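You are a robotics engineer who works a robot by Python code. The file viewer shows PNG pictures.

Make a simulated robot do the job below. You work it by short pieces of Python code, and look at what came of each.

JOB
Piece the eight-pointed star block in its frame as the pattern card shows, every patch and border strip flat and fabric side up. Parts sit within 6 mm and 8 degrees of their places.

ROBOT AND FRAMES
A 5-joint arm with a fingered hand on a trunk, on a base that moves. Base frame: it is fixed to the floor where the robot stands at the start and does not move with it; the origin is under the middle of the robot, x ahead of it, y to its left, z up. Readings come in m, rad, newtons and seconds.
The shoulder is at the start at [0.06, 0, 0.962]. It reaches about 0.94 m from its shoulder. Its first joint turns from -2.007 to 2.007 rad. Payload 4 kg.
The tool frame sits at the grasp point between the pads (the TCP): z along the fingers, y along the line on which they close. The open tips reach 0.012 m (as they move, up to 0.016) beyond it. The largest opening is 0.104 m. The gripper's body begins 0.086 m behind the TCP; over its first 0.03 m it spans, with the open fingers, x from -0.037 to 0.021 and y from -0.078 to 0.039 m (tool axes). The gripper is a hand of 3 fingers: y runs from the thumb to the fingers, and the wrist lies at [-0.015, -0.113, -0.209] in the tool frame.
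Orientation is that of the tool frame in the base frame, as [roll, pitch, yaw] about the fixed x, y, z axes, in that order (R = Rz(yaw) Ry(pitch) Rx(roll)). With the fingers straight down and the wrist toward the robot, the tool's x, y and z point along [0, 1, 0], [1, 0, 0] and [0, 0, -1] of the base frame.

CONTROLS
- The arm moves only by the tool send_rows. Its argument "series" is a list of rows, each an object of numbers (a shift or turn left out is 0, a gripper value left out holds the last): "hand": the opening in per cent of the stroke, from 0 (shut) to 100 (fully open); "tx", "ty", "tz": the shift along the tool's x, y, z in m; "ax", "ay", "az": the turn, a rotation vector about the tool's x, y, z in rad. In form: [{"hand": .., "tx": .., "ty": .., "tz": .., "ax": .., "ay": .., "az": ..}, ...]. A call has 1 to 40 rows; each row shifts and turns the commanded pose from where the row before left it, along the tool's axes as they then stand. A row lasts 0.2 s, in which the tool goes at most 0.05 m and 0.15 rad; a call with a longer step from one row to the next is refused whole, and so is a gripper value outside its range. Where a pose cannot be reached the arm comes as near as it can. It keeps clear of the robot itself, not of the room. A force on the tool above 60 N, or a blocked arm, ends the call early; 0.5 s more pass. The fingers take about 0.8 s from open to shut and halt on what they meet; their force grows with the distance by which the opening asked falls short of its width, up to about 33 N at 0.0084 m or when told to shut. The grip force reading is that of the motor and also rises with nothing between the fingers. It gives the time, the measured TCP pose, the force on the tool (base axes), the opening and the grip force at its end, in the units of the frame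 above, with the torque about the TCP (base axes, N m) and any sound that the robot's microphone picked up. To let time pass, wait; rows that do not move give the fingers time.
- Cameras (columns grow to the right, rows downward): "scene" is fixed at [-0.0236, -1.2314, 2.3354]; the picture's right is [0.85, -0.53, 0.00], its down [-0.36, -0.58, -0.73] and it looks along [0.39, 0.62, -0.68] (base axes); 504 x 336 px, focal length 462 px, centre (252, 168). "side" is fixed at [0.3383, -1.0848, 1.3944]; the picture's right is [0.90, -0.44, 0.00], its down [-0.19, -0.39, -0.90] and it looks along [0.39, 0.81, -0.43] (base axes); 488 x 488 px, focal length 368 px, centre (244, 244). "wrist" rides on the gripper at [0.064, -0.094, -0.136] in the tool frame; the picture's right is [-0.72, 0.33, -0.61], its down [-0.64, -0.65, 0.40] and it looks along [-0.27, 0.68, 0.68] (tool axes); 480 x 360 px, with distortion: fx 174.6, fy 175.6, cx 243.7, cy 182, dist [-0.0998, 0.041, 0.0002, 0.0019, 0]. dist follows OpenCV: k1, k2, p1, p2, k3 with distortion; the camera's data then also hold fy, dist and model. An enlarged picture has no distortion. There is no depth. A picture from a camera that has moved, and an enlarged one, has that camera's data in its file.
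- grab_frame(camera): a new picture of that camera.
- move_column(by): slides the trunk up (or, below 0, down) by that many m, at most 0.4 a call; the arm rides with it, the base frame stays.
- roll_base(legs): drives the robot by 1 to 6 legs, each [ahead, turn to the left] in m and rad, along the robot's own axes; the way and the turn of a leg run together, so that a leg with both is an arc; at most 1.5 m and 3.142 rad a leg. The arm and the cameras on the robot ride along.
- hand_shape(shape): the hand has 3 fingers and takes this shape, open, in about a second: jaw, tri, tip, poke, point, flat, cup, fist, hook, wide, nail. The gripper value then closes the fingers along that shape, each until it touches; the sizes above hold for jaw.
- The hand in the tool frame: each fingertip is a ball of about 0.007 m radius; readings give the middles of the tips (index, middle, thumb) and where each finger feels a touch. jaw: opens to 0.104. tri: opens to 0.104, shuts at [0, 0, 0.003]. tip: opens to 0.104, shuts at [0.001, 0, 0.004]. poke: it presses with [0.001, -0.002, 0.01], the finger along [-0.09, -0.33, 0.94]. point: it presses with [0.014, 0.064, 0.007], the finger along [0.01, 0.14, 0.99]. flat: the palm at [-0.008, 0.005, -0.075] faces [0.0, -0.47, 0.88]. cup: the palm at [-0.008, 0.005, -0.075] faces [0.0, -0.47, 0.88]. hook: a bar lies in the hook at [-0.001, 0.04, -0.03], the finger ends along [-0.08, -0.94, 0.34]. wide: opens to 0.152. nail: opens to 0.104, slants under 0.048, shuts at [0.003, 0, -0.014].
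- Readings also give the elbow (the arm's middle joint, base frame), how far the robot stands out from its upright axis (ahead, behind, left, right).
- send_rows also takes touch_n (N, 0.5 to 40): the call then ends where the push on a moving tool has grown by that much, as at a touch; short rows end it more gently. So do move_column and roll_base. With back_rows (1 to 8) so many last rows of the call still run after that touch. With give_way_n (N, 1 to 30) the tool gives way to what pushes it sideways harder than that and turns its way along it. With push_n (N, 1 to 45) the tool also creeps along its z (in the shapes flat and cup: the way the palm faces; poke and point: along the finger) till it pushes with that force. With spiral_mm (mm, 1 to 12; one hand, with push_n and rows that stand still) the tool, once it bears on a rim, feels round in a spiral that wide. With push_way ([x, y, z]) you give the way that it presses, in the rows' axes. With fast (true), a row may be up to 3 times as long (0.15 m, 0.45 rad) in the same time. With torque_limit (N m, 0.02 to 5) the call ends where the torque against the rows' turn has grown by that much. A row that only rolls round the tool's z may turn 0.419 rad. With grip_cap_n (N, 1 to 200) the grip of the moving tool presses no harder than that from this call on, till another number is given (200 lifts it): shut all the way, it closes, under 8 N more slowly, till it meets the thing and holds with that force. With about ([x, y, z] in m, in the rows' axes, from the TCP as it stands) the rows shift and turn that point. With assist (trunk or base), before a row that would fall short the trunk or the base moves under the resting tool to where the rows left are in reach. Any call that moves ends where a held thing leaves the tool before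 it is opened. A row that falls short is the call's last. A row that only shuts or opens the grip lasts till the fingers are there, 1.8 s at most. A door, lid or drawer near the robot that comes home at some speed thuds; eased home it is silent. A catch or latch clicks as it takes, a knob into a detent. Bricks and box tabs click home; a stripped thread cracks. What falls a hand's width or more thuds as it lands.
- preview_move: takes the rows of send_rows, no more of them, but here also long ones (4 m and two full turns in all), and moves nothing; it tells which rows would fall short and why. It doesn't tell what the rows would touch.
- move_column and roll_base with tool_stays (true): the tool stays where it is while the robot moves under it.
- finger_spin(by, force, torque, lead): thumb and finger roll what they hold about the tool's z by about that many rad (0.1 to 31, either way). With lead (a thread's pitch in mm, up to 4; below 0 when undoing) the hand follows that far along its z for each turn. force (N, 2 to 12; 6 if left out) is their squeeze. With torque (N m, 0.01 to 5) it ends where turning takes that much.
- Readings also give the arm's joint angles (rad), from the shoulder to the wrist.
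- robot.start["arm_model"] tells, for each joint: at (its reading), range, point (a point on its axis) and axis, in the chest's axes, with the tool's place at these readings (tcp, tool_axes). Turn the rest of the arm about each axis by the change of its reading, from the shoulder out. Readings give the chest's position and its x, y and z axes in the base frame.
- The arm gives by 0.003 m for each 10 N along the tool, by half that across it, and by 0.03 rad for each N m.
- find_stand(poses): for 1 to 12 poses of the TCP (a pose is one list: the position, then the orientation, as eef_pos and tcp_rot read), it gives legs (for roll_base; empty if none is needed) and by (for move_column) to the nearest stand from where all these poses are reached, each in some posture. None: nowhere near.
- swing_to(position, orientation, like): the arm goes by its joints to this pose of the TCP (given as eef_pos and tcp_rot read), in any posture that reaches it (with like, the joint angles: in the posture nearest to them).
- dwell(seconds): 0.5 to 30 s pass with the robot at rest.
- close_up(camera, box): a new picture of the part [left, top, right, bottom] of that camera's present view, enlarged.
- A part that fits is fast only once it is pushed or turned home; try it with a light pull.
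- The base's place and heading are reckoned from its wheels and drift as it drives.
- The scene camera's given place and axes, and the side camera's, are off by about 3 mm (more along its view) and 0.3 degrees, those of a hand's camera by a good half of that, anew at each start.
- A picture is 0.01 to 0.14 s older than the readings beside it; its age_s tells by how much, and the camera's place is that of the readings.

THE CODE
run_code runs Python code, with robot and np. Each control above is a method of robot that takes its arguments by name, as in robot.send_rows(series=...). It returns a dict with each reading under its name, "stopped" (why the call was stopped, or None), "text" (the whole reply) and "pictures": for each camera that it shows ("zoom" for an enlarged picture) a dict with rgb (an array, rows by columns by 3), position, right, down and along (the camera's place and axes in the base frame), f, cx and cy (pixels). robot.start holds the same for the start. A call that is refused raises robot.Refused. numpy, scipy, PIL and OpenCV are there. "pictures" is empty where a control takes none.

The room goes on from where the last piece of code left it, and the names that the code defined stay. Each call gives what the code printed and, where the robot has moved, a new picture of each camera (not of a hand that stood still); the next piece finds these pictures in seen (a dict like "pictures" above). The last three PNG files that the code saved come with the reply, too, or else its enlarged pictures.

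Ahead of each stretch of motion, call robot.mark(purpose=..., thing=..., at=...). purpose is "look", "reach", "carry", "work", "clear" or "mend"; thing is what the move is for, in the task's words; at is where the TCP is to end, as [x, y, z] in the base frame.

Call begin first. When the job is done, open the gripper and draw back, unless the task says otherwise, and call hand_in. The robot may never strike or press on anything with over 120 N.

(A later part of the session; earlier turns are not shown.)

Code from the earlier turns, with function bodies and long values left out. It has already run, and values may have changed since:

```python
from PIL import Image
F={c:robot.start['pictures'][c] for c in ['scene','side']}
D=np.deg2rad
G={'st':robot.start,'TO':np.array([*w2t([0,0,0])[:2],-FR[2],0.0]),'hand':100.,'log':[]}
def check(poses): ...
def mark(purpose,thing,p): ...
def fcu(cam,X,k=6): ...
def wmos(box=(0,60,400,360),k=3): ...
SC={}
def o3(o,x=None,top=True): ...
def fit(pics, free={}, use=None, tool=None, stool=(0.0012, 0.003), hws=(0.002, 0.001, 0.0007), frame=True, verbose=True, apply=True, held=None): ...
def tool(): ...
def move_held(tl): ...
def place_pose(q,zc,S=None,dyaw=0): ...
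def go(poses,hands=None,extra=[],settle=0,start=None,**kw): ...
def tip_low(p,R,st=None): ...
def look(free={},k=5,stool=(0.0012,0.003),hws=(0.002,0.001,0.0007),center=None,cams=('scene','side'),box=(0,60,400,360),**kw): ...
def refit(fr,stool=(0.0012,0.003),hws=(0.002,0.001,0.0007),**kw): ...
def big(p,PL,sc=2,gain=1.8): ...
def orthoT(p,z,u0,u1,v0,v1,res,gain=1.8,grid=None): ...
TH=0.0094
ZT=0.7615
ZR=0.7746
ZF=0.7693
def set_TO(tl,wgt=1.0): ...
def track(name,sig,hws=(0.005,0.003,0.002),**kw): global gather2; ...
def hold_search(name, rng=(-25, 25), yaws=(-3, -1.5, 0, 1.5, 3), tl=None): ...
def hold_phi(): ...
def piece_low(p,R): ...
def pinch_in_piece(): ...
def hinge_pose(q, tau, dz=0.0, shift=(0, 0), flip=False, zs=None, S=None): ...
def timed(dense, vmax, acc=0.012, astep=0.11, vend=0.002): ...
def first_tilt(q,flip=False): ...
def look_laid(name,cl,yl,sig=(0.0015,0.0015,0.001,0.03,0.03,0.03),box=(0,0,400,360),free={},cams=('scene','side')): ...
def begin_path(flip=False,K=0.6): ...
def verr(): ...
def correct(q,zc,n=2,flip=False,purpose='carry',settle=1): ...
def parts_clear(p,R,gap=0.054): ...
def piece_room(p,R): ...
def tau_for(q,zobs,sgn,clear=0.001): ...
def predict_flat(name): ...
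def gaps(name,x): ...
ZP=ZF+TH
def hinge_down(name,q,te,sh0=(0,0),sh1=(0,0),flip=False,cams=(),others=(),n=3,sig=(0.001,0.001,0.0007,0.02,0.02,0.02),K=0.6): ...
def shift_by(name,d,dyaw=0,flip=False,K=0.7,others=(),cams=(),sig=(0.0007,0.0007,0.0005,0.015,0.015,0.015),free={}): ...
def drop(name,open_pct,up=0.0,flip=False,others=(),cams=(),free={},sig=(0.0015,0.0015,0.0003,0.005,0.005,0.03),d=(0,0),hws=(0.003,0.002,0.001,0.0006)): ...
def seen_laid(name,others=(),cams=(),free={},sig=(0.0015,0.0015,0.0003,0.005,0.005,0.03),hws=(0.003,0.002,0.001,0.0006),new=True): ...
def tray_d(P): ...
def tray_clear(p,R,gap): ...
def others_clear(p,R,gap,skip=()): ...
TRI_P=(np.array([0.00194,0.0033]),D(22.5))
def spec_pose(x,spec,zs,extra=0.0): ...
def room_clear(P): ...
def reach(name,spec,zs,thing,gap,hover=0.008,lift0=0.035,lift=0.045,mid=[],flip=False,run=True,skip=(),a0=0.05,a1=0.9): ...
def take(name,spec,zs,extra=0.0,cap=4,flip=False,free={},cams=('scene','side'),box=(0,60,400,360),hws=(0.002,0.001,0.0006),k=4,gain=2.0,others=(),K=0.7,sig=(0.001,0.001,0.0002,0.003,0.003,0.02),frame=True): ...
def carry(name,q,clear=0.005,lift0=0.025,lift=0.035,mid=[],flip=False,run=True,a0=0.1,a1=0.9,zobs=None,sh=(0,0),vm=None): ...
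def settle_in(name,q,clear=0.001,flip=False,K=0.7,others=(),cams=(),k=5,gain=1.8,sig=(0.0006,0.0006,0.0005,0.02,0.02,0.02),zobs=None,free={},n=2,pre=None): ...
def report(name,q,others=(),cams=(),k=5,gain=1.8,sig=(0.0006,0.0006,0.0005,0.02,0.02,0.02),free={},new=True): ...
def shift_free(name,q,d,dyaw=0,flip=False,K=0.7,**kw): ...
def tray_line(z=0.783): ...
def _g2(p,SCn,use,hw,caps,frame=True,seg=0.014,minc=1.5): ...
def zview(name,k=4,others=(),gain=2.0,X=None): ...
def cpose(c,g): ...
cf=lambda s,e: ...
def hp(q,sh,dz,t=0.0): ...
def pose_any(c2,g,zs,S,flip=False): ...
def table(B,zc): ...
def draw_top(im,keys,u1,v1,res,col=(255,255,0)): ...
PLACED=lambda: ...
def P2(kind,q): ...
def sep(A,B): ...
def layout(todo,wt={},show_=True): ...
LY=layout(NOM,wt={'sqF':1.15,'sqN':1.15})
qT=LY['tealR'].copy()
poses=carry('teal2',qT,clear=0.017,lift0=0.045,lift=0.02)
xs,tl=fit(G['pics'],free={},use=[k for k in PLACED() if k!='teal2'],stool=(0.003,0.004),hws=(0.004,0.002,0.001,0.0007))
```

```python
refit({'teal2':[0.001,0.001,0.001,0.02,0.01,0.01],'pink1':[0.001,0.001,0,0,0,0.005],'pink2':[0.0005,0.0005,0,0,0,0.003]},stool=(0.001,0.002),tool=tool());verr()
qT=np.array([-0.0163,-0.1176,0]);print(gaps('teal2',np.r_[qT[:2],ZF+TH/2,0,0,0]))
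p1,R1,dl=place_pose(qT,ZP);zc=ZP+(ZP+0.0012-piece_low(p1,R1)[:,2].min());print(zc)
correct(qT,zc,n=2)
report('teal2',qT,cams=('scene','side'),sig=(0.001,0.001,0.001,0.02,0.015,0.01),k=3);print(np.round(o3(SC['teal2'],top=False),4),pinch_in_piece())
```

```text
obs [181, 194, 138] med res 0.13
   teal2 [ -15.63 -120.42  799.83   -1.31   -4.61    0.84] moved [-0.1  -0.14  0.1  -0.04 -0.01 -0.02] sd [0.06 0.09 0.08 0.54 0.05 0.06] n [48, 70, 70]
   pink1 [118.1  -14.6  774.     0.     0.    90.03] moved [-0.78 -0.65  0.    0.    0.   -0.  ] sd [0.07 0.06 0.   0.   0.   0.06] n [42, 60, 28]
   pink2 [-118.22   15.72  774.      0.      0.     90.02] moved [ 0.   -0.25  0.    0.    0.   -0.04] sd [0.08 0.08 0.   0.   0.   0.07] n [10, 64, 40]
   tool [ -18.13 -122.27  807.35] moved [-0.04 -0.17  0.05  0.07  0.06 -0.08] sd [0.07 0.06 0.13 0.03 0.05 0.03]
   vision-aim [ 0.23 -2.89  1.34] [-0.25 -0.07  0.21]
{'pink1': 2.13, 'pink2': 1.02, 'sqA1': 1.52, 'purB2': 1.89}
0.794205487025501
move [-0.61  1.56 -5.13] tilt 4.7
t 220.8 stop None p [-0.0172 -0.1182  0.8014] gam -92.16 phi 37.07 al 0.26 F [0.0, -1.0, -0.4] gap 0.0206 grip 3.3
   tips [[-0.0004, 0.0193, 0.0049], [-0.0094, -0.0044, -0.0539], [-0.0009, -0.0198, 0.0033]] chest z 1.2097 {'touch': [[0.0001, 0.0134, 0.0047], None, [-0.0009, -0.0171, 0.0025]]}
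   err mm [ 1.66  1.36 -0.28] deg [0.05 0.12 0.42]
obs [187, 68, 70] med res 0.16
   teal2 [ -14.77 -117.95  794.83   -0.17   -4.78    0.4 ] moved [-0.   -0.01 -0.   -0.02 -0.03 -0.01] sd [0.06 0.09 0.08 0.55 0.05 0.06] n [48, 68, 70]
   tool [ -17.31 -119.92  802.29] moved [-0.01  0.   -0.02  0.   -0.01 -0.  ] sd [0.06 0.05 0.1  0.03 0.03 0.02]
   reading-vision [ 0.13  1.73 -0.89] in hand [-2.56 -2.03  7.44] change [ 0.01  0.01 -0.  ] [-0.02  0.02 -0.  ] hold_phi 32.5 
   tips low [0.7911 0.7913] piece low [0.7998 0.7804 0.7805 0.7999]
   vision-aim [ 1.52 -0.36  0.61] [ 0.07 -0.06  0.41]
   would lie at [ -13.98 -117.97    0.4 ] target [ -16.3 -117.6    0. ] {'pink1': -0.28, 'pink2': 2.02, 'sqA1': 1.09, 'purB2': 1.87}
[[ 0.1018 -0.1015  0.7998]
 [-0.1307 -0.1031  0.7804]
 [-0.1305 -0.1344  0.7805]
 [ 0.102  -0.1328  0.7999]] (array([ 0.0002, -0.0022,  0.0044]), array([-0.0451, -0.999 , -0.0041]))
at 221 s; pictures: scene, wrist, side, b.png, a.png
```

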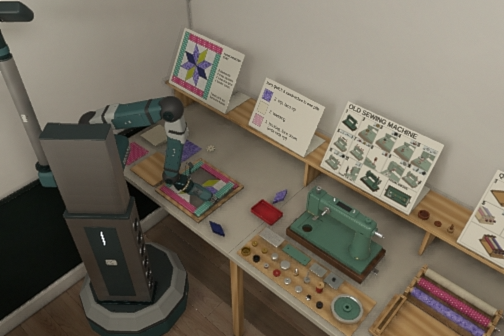

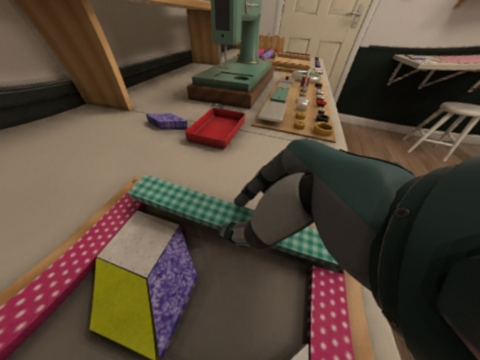

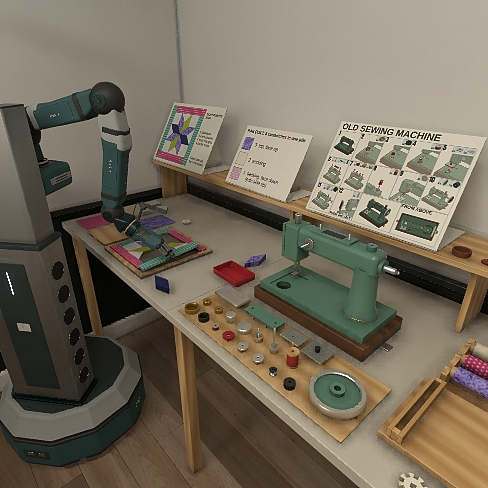

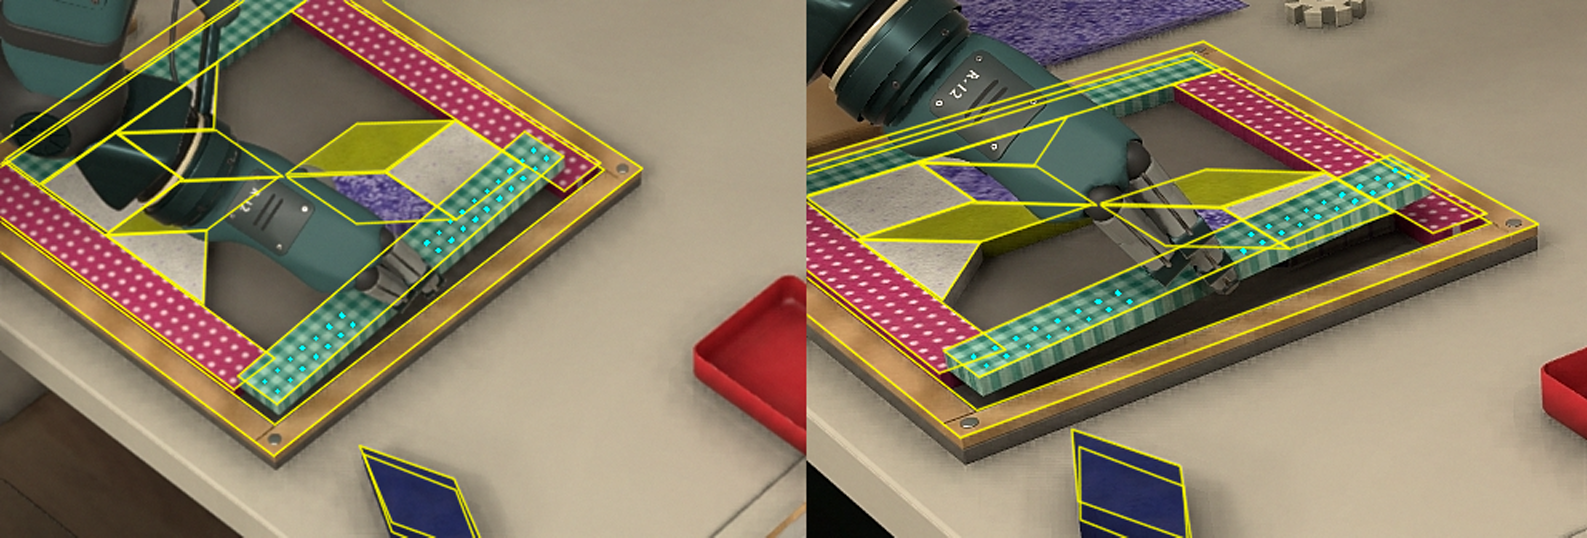

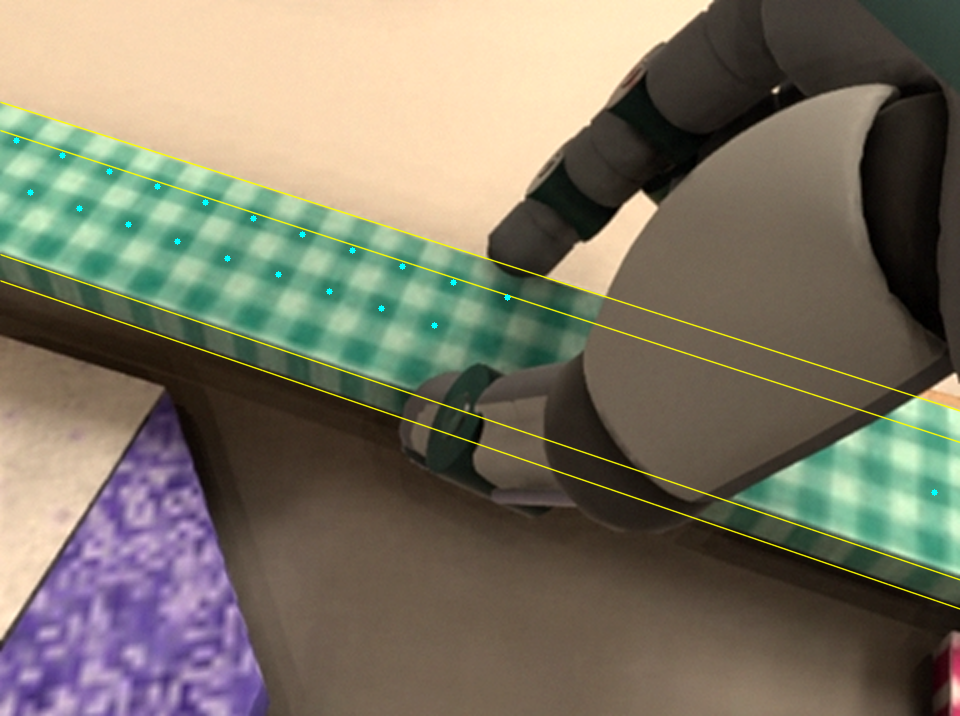

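```python
qT=np.array([-0.0162,-0.1177,0])
te=tau_for(qT,(ZR,ZF),1,clear=0.0022);t0=first_tilt(qT);print(np.degrees([t0,te]))
s0=begin_path(K=0.8);a=hinge_pose(qT,t0,0.008)[:2];b=hinge_pose(qT,t0,0.0)[:2];e=hinge_pose(qT,te,0)[:2]
poses=timed([s0,a,b,e],0.006);assert check(poses);print([np.round((x[0]-s0[0])*1e3,1) for x in poses],np.round(tip_low(*e),4))
pin=pinch_in_piece();mark('carry',G['thing'],e[0]);go(poses,settle=1)
look_laid('teal2',*pin,cams=('scene','side'),sig=(0.001,0.001,0.001,0.02,0.015,0.01));verr();zview('teal2',k=3);xf=predict_flat('teal2')
print(np.round(o3(SC['teal2'],top=False),4),np.round(xf[[0,1,5]]*[1e3,1e3,57.3],2),gaps('teal2',xf))
```

```text
[4.7775 3.1736]
n 3 bad [] q_end [ 1.6496  1.1981  2.1865 -1.1259  0.9027] wrist dist 0.379 0.386
[array([-1.9,  0.3, -4.1]), array([ -1.9,   0.3, -10. ]), array([ -1.5,   0.2, -14.2])] [0.7768 0.7769]
t 221.8 stop None p [-0.0168 -0.1181  0.7882] gam -92.30 phi 37.24 al -0.30 F [-0.5, 0.1, 0.0] gap 0.0206 grip 3.1
   tips [[-0.0004, 0.0193, 0.0049], [-0.0094, -0.0044, -0.0539], [-0.0009, -0.0198, 0.0033]] chest z 1.2097 {'touch': [[0.0005, 0.0145, 0.0042], None, [0.0001, -0.0179, 0.0029]]}
   err mm [2.23 1.53 0.26] deg [-0.3   0.1   0.28]
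tilt now 3.4
obs [175, 68, 72] med res 0.18
   teal2 [ -16.4  -117.85  780.97   -0.41   -3.43    0.12] moved [-0.01 -0.   -0.01 -0.25 -0.07 -0.16] sd [0.06 0.09 0.08 0.54 0.05 0.05] n [48, 68, 72]
   tool [ -18.85 -119.81  788.38] moved [-0.   -0.01 -0.05  0.01 -0.02  0.01] sd [0.07 0.05 0.11 0.03 0.04 0.02]
   reading-vision [ 2.01  1.72 -0.18] in hand [-2.64 -2.06  7.32] change [ 0.02 -0.01 -0.03] [-0.31  0.06 -0.01] hold_phi 34.1 
   tips low [0.7773 0.7773] piece low [0.7832 0.7692 0.7694 0.7834]
   vision-aim [ 0.23 -0.19  0.44] [-0.12 -0.17  0.28]
[[ 0.1003 -0.102   0.7832]
 [-0.1326 -0.1025  0.7692]
 [-0.1325 -0.1338  0.7694]
 [ 0.1004 -0.1333  0.7834]] [ -15.91 -117.91    0.12] {'pink1': 1.72, 'pink2': 1.53, 'sqA1': 1.58, 'purB2': 2.07}
at 222 s; pictures: scene, wrist, side, b.png, a.png
```

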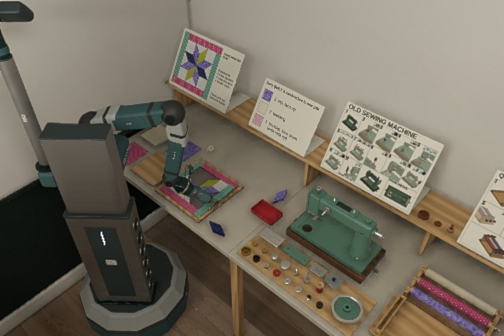

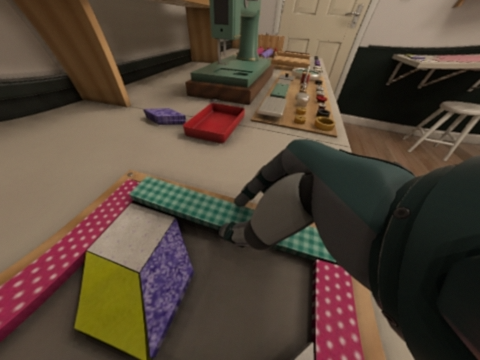

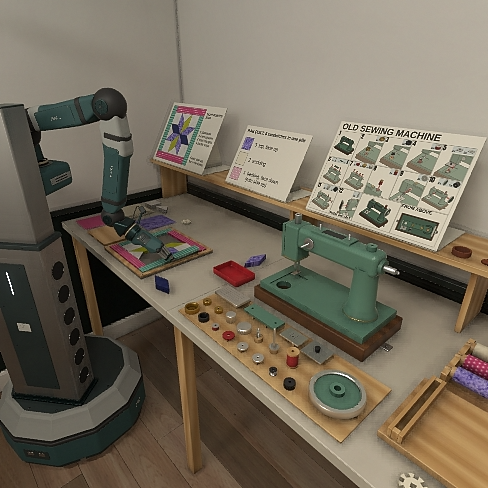

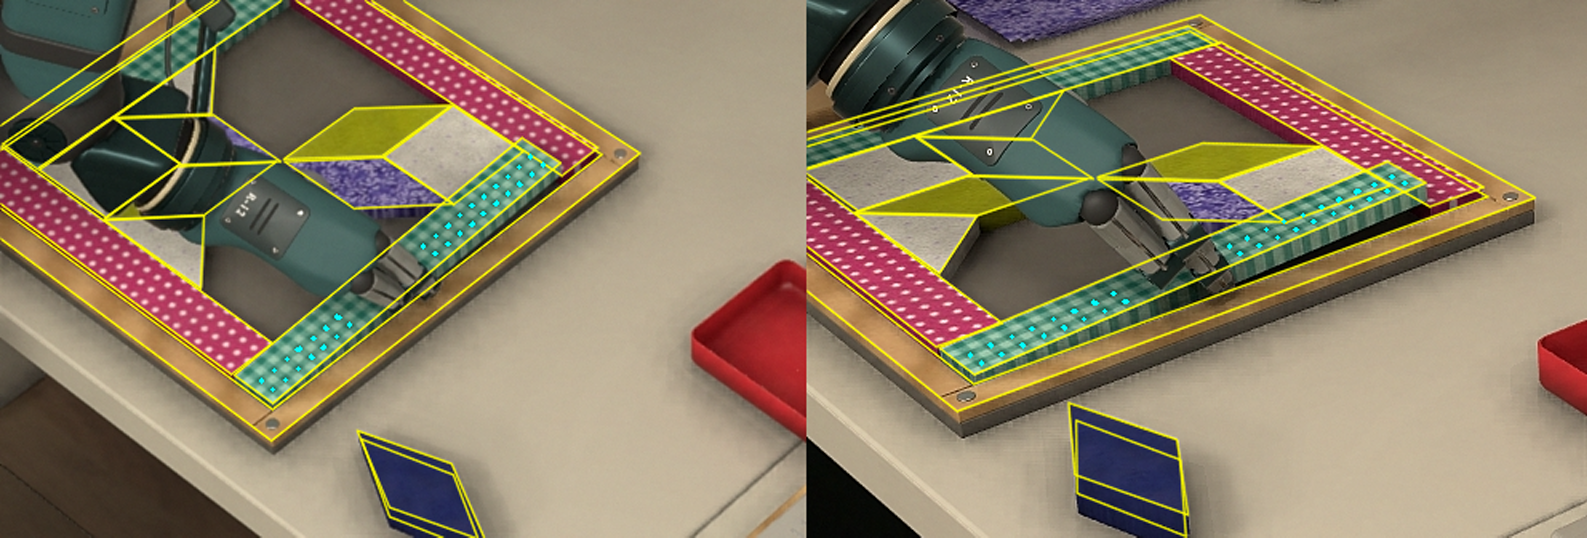

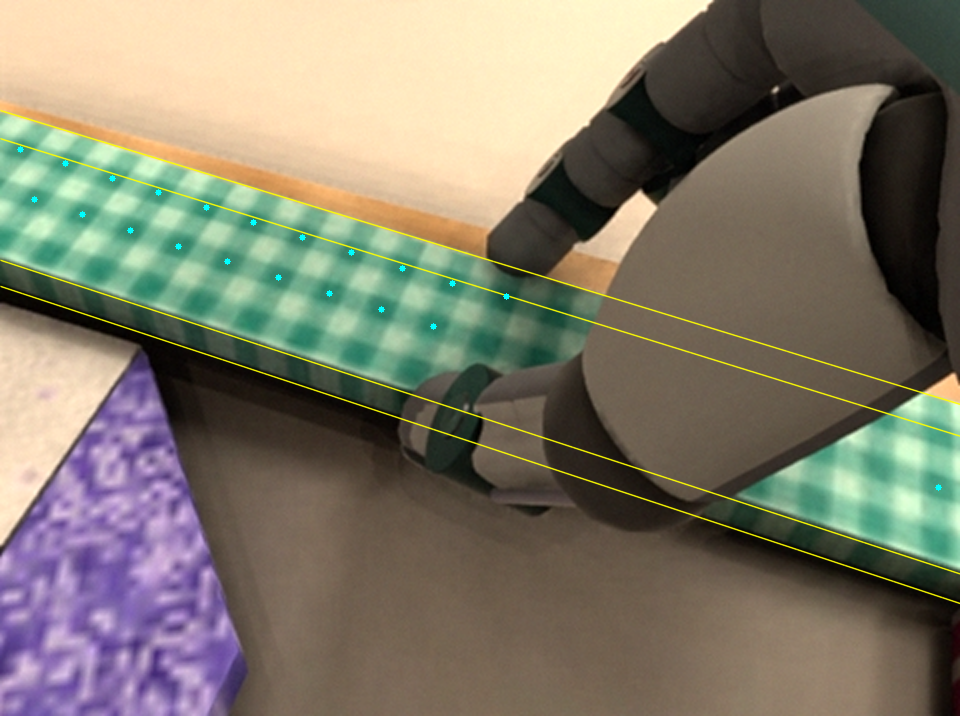

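```python
drop('teal2',43,cams=('scene','side'),sig=(0.001,0.001,0.001,0.02,0.01,0.01));print(np.round(o3(SC['teal2'],top=False),4))
```

```text
t 223.0 stop None p [-0.0169 -0.1181  0.7884] gam -92.30 phi 37.24 al -0.30 F [0.2, 0.2, 0.0] gap 0.0429 grip 0.1
   tips [[-0.0001, 0.0301, 0.0048], [-0.0084, -0.004, -0.0479], [0.0003, -0.0298, 0.0029]] chest z 1.2097 {}
obs [184, 68, 72] med res 0.16
   teal2 [ -16.09 -117.57  773.95   -0.15    0.01    0.23] moved [-0.18  0.35 -0.05 -0.15  0.01  0.1 ] sd [0.06 0.09 0.08 0.54 0.05 0.05] n [48, 68, 72]
   tool [ -19.01 -119.77  788.54] moved [ 0.02 -0.02 -0.01  0.01 -0.01  0.01] sd [0.07 0.05 0.11 0.03 0.04 0.02]
   gaps {'pink1': 1.88, 'pink2': 1.32, 'sqA1': 1.01, 'purB2': 1.61}
[[ 0.1005 -0.1015  0.7692]
 [-0.1328 -0.1024  0.7692]
 [-0.1327 -0.1337  0.7693]
 [ 0.1006 -0.1328  0.7693]]
at 223 s; pictures: scene, wrist, side, b.png, a.png
```

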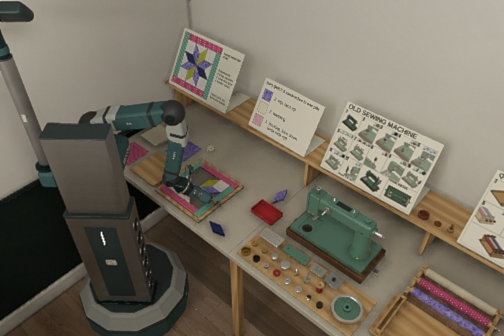

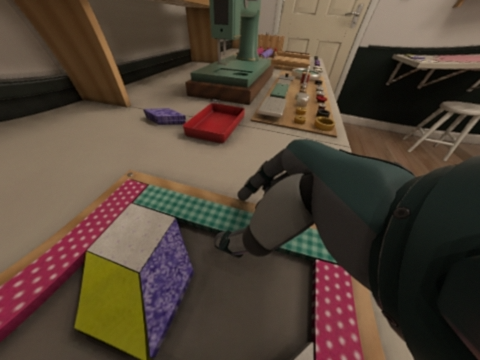

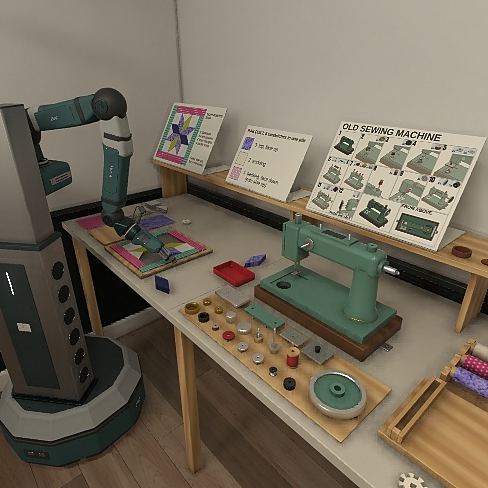

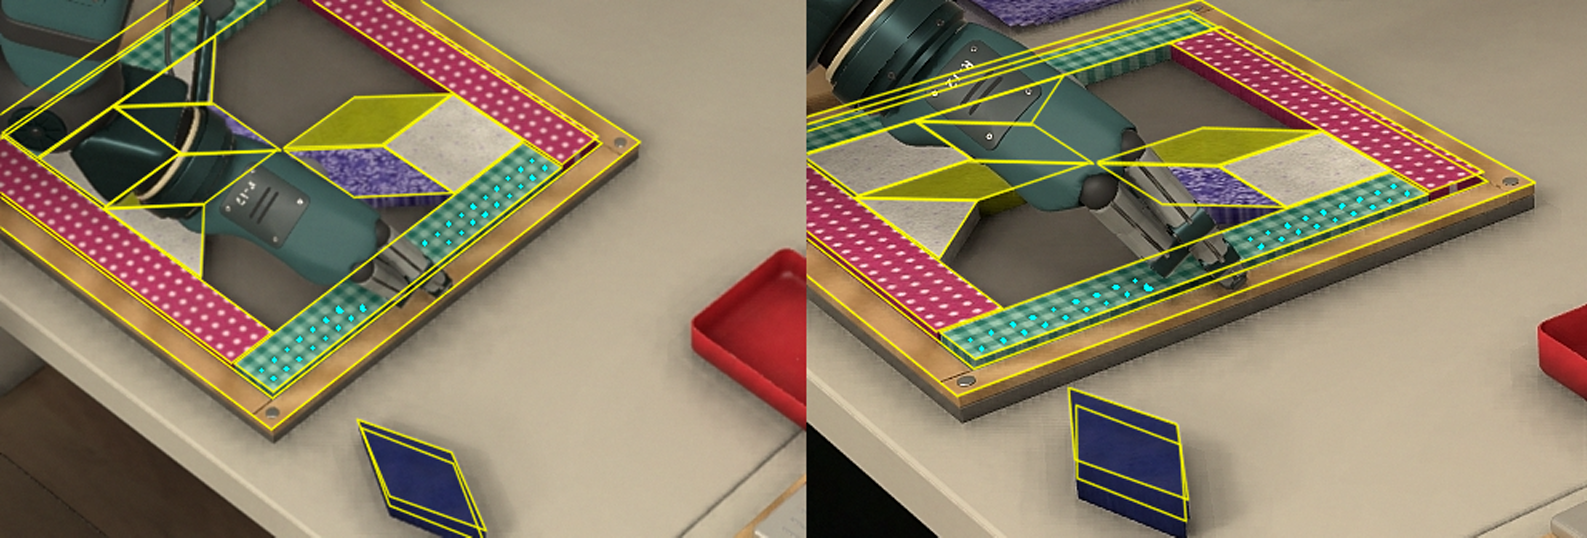

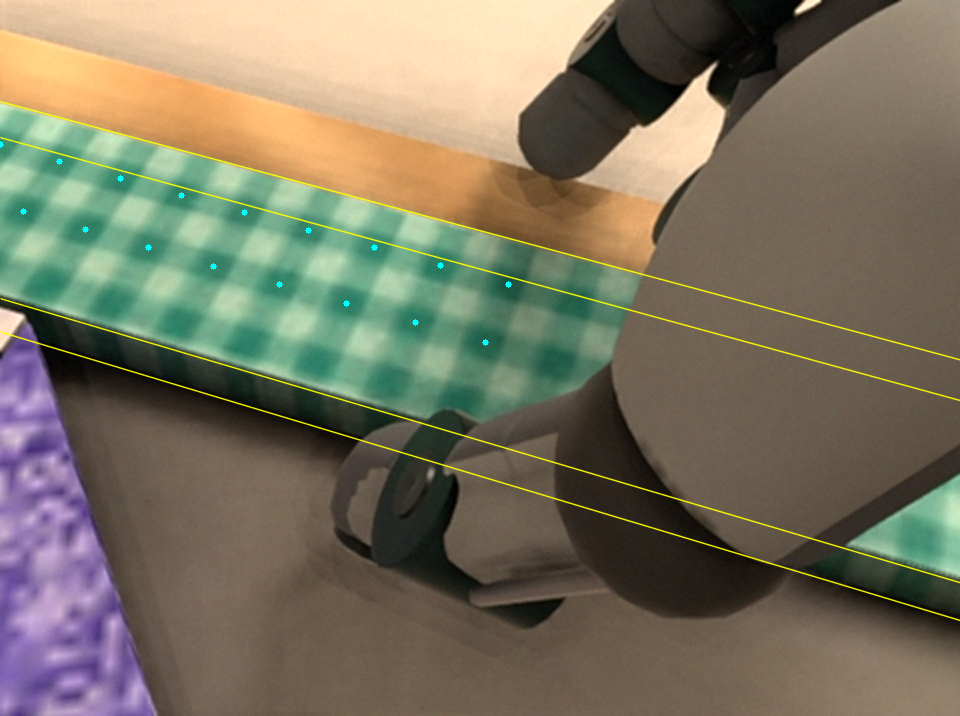

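```python
SC['teal2']['x'][2:5]=[ZF+TH/2,0,0];G['fine']=()
X=np.array([0.21,0.42,0.775]);zs=fcu('scene',X,5);zd=fcu('side',X,5)
ims=[]
for z in(zs,zd):
    im=orthoT(z,ZT+2*TH,0.08,0.32,0.28,0.56,0.0004,gain=1.5,grid=0.02);ims.append(draw_top(im,['sqB1','triB1'],0.32,0.56,0.0004))
Image.fromarray(np.hstack(ims)).save('a.png')
Image.fromarray(np.hstack([big(z,[o3(SC[k]) for k in('sqB1','sqB2','triB1','triB2')],2)[-672:] for z in(zs,zd)])).save('b.png')
```

```text
at 223 s; pictures: a.png, b.png
```

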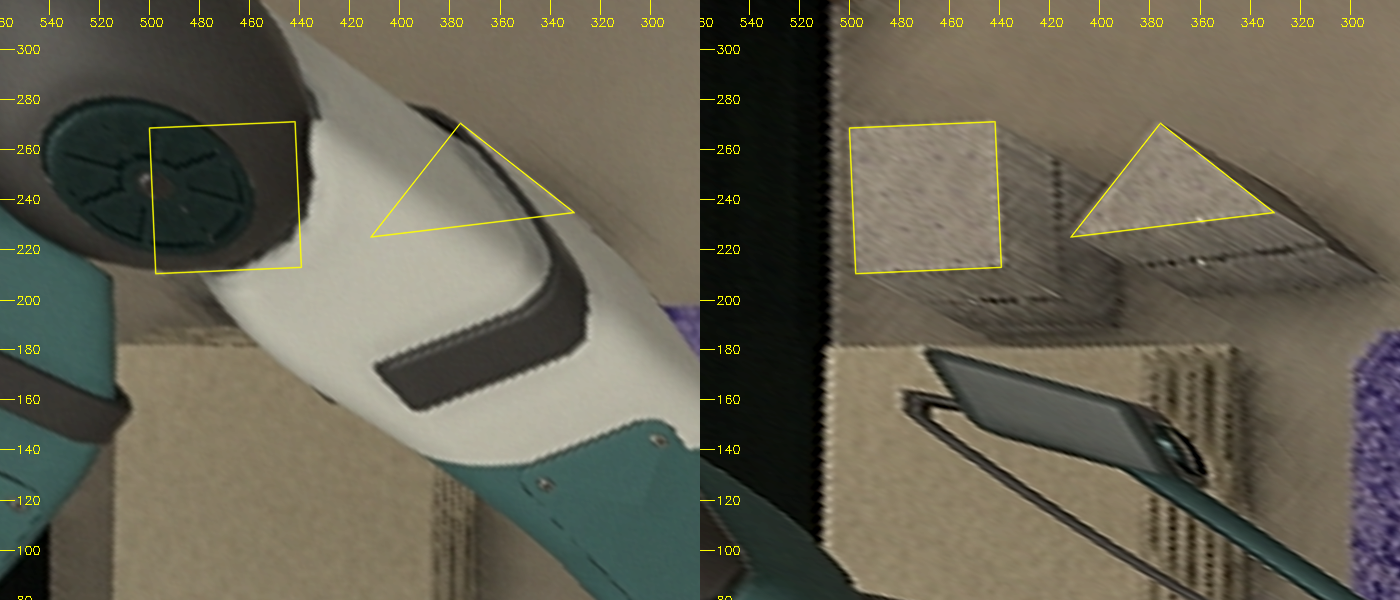

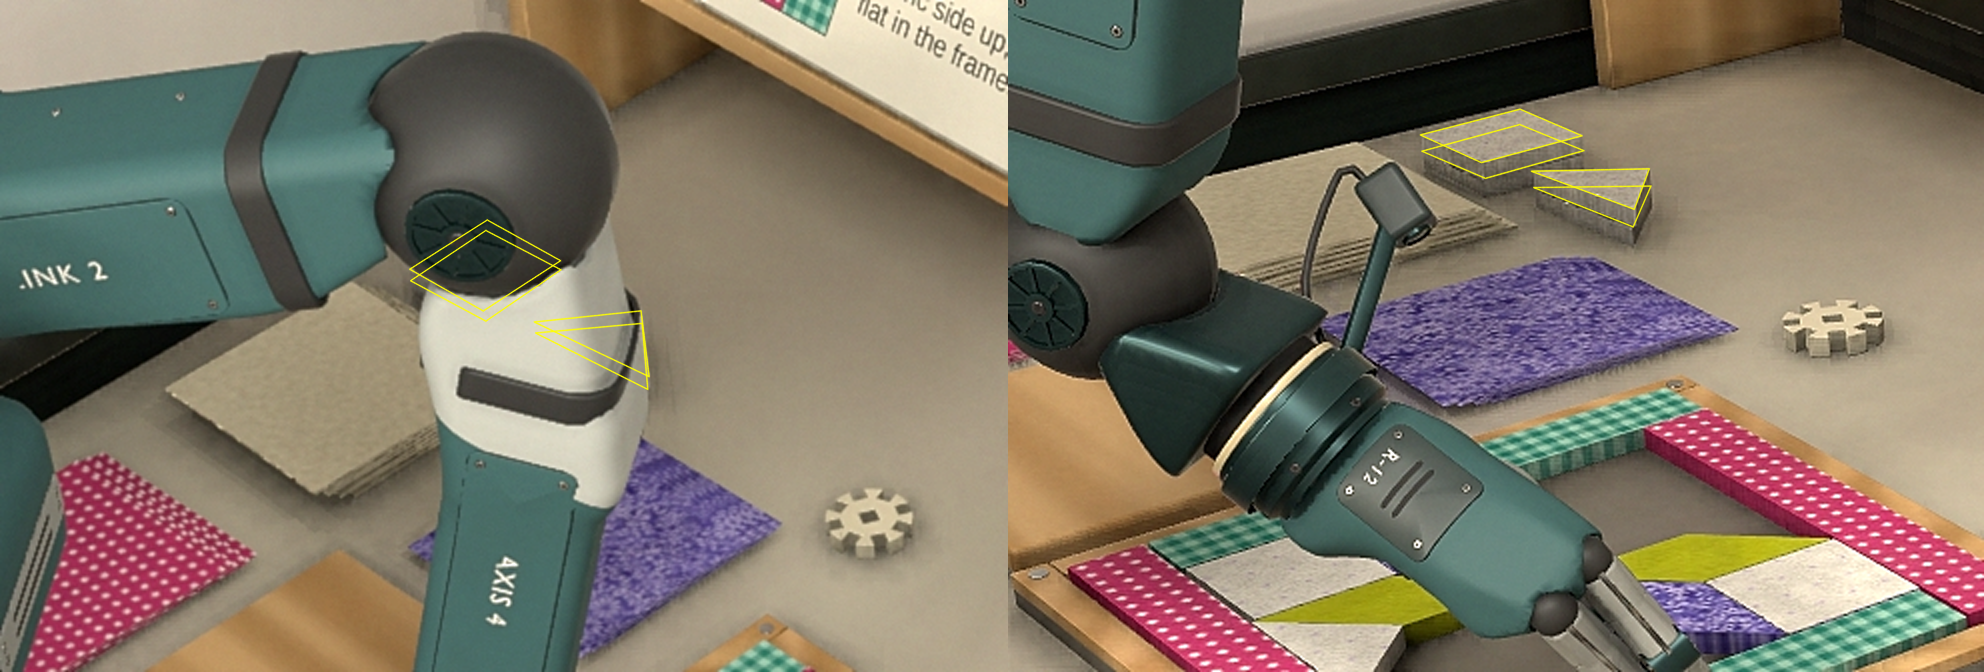

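```python
set_TO(tool(),0.7)
poses=reach('triB1',TRI_P,ZT+TH,'white triangle patch',0.045,hover=0.012,lift0=0.05,lift=0.035)
G['fine']=('triB1',)
look(free={'triB1':[0.002,0.002,0.0002,0.002,0.002,0.02],'triB2':[0.002,0.002,0.0002,0.002,0.002,0.02]},stool=(0.003,0.003,0.002,0.003,0.003,0.005),center=SC['triB1']['x'][:3],box=(0,0,400,360),hws=(0.005,0.003,0.0015,0.0007));verr()
zview('triB1',k=3,others=('triB2','sqB1','sqB2'))
```

```text
n 24 bad [] q_end [ 0.4547  1.1096  1.7097 -0.3492 -0.3227] wrist dist 0.338 0.512
clear [0.0991 0.0734 0.0606 0.115  0.1481 0.1201] tray 0.1359 pieces (0.0123, 'triB2')
t 228.2 stop None p [0.2435 0.3801 0.7911] gam 29.41 phi -11.29 al -0.03 F [-0.8, -1.3, 0.7] gap 0.0431 grip 0.0
   tips [[-0.0001, 0.0301, 0.0048], [-0.0095, -0.0042, -0.0463], [0.0003, -0.0298, 0.0029]] chest z 1.2097 {}
   err mm [-1.22  3.51 -3.44] deg [0.09 0.01 0.03]
obs [41, 17, 25] med res 0.32
   triB1 [243.19 372.29 775.66  -0.01  -0.     7.09] moved [-0.44 -0.3   0.06 -0.01 -0.    0.22] sd [0.27 0.25 0.16 0.11 0.11 0.36] n [21, 10, 12]
   triB2 [241.91 371.16 766.15   0.01  -0.     4.95] moved [-2.17 -2.96 -0.05  0.01 -0.   -0.6 ] sd [0.33 0.58 0.19 0.11 0.11 0.5 ] n [1, 7, 13]
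   tool [244.17 377.04 792.29] moved [ 0.65 -3.11  1.19 -0.1   0.01  0.07] sd [0.53 0.19 0.44 0.15 0.17 0.22]
   vision-aim [-0.57  0.4  -2.26] [-0.01  0.02  0.1 ]
at 228 s; pictures: scene, wrist, side, b.png, a.png
```

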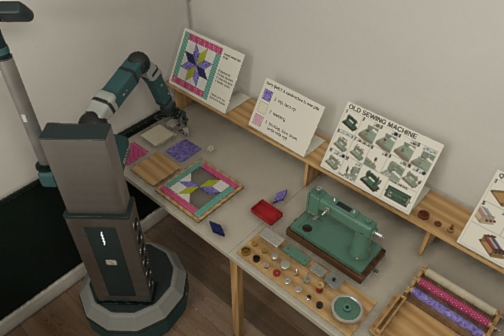

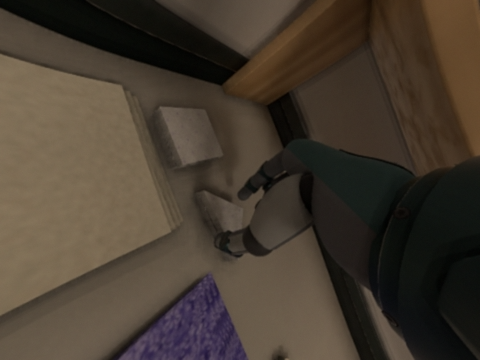

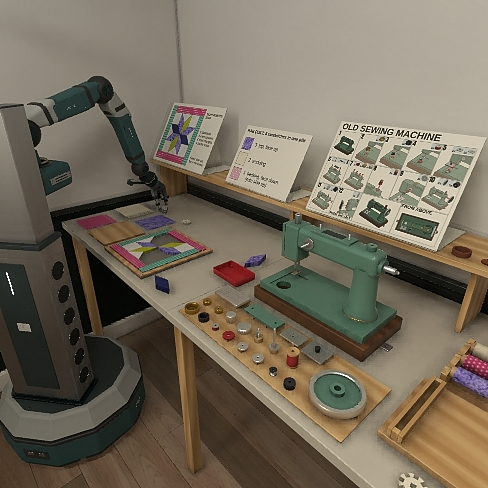

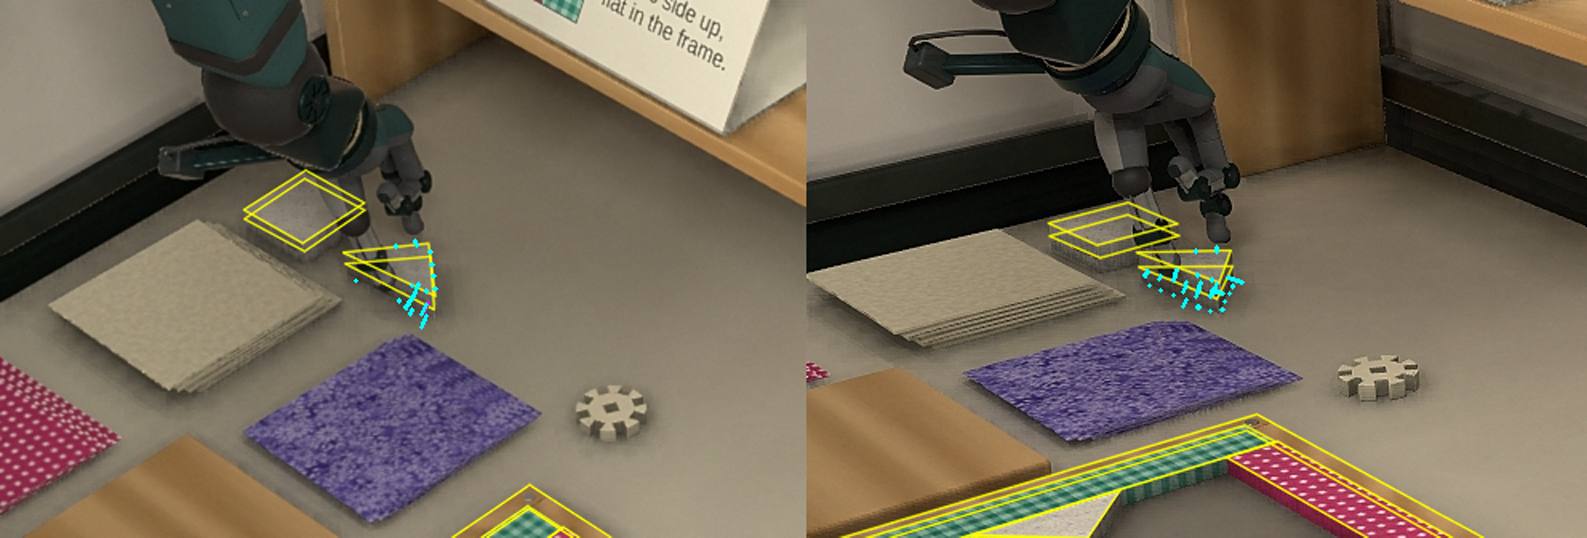

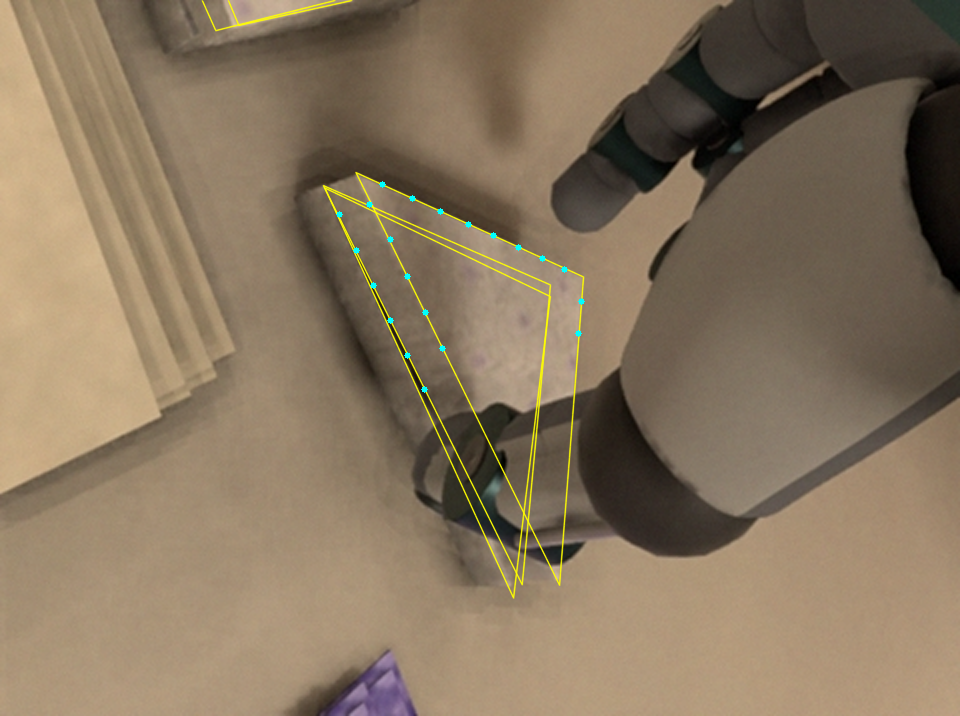

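```python
SC['triB2']['x'][[0,1,5]]=[0.2441,0.3741,D(5.5)]
w=G['cams'][0];ims=[]
for z_ in(ZT,ZT+2*TH):
    im=orthoT(w,z_,0.15,0.30,0.33,0.55,0.00025,gain=2.0,grid=0.01);ims.append(draw_top(im,['sqB2','triB2'] if z_==ZT else['sqB1','triB1'],0.30,0.55,0.00025))
Image.fromarray(np.vstack(ims)).save('c.png');W_SQ=w
take('triB1',TRI_P,ZT+TH,extra=-0.0002,cap=4,box=(0,0,400,360),others=('triB2',))
```

```text
t 230.2 stop None p [0.241  0.3781 0.7806] gam 29.41 phi -11.29 al -0.03 F [-0.1, -0.7, 0.4] gap 0.0272 grip 3.9
   tips [[0.0001, 0.0198, 0.0035], [-0.01, -0.0044, -0.0522], [-0.0006, -0.0234, 0.0033]] chest z 1.2097 {'touch': [[-0.0025, 0.0158, 0.0052], None, [-0.0029, -0.0187, 0.0045]]}
   err mm [-3.33  1.72 -1.74] deg [ 0.25  0.1  -0.18]
obs [46, 8, 13] med res 0.37
   triB1 [241.46 370.35 775.73   0.01   0.01   6.26] moved [ 0.04 -0.95  0.07  0.02  0.01 -0.83] sd [0.19 0.25 0.17 0.16 0.17 0.34] n [17, 8, 13]
   tool [243.14 376.61 781.21] moved [ 0.02  0.05 -0.08  0.    0.02 -0.04] sd [0.26 0.14 0.25 0.09 0.11 0.09]
   vision-aim [-1.15  0.25 -1.13] [ 0.25  0.21 -0.33]
   in hand [-3.48 -4.51  6.28] hold_phi -11.3 tips above its bottom [-0.2 -0.7] pinch in piece [2.7 5.5 1.6] 23.0
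at 230 s; pictures: scene, wrist, side, c.png, b.png, a.png
```

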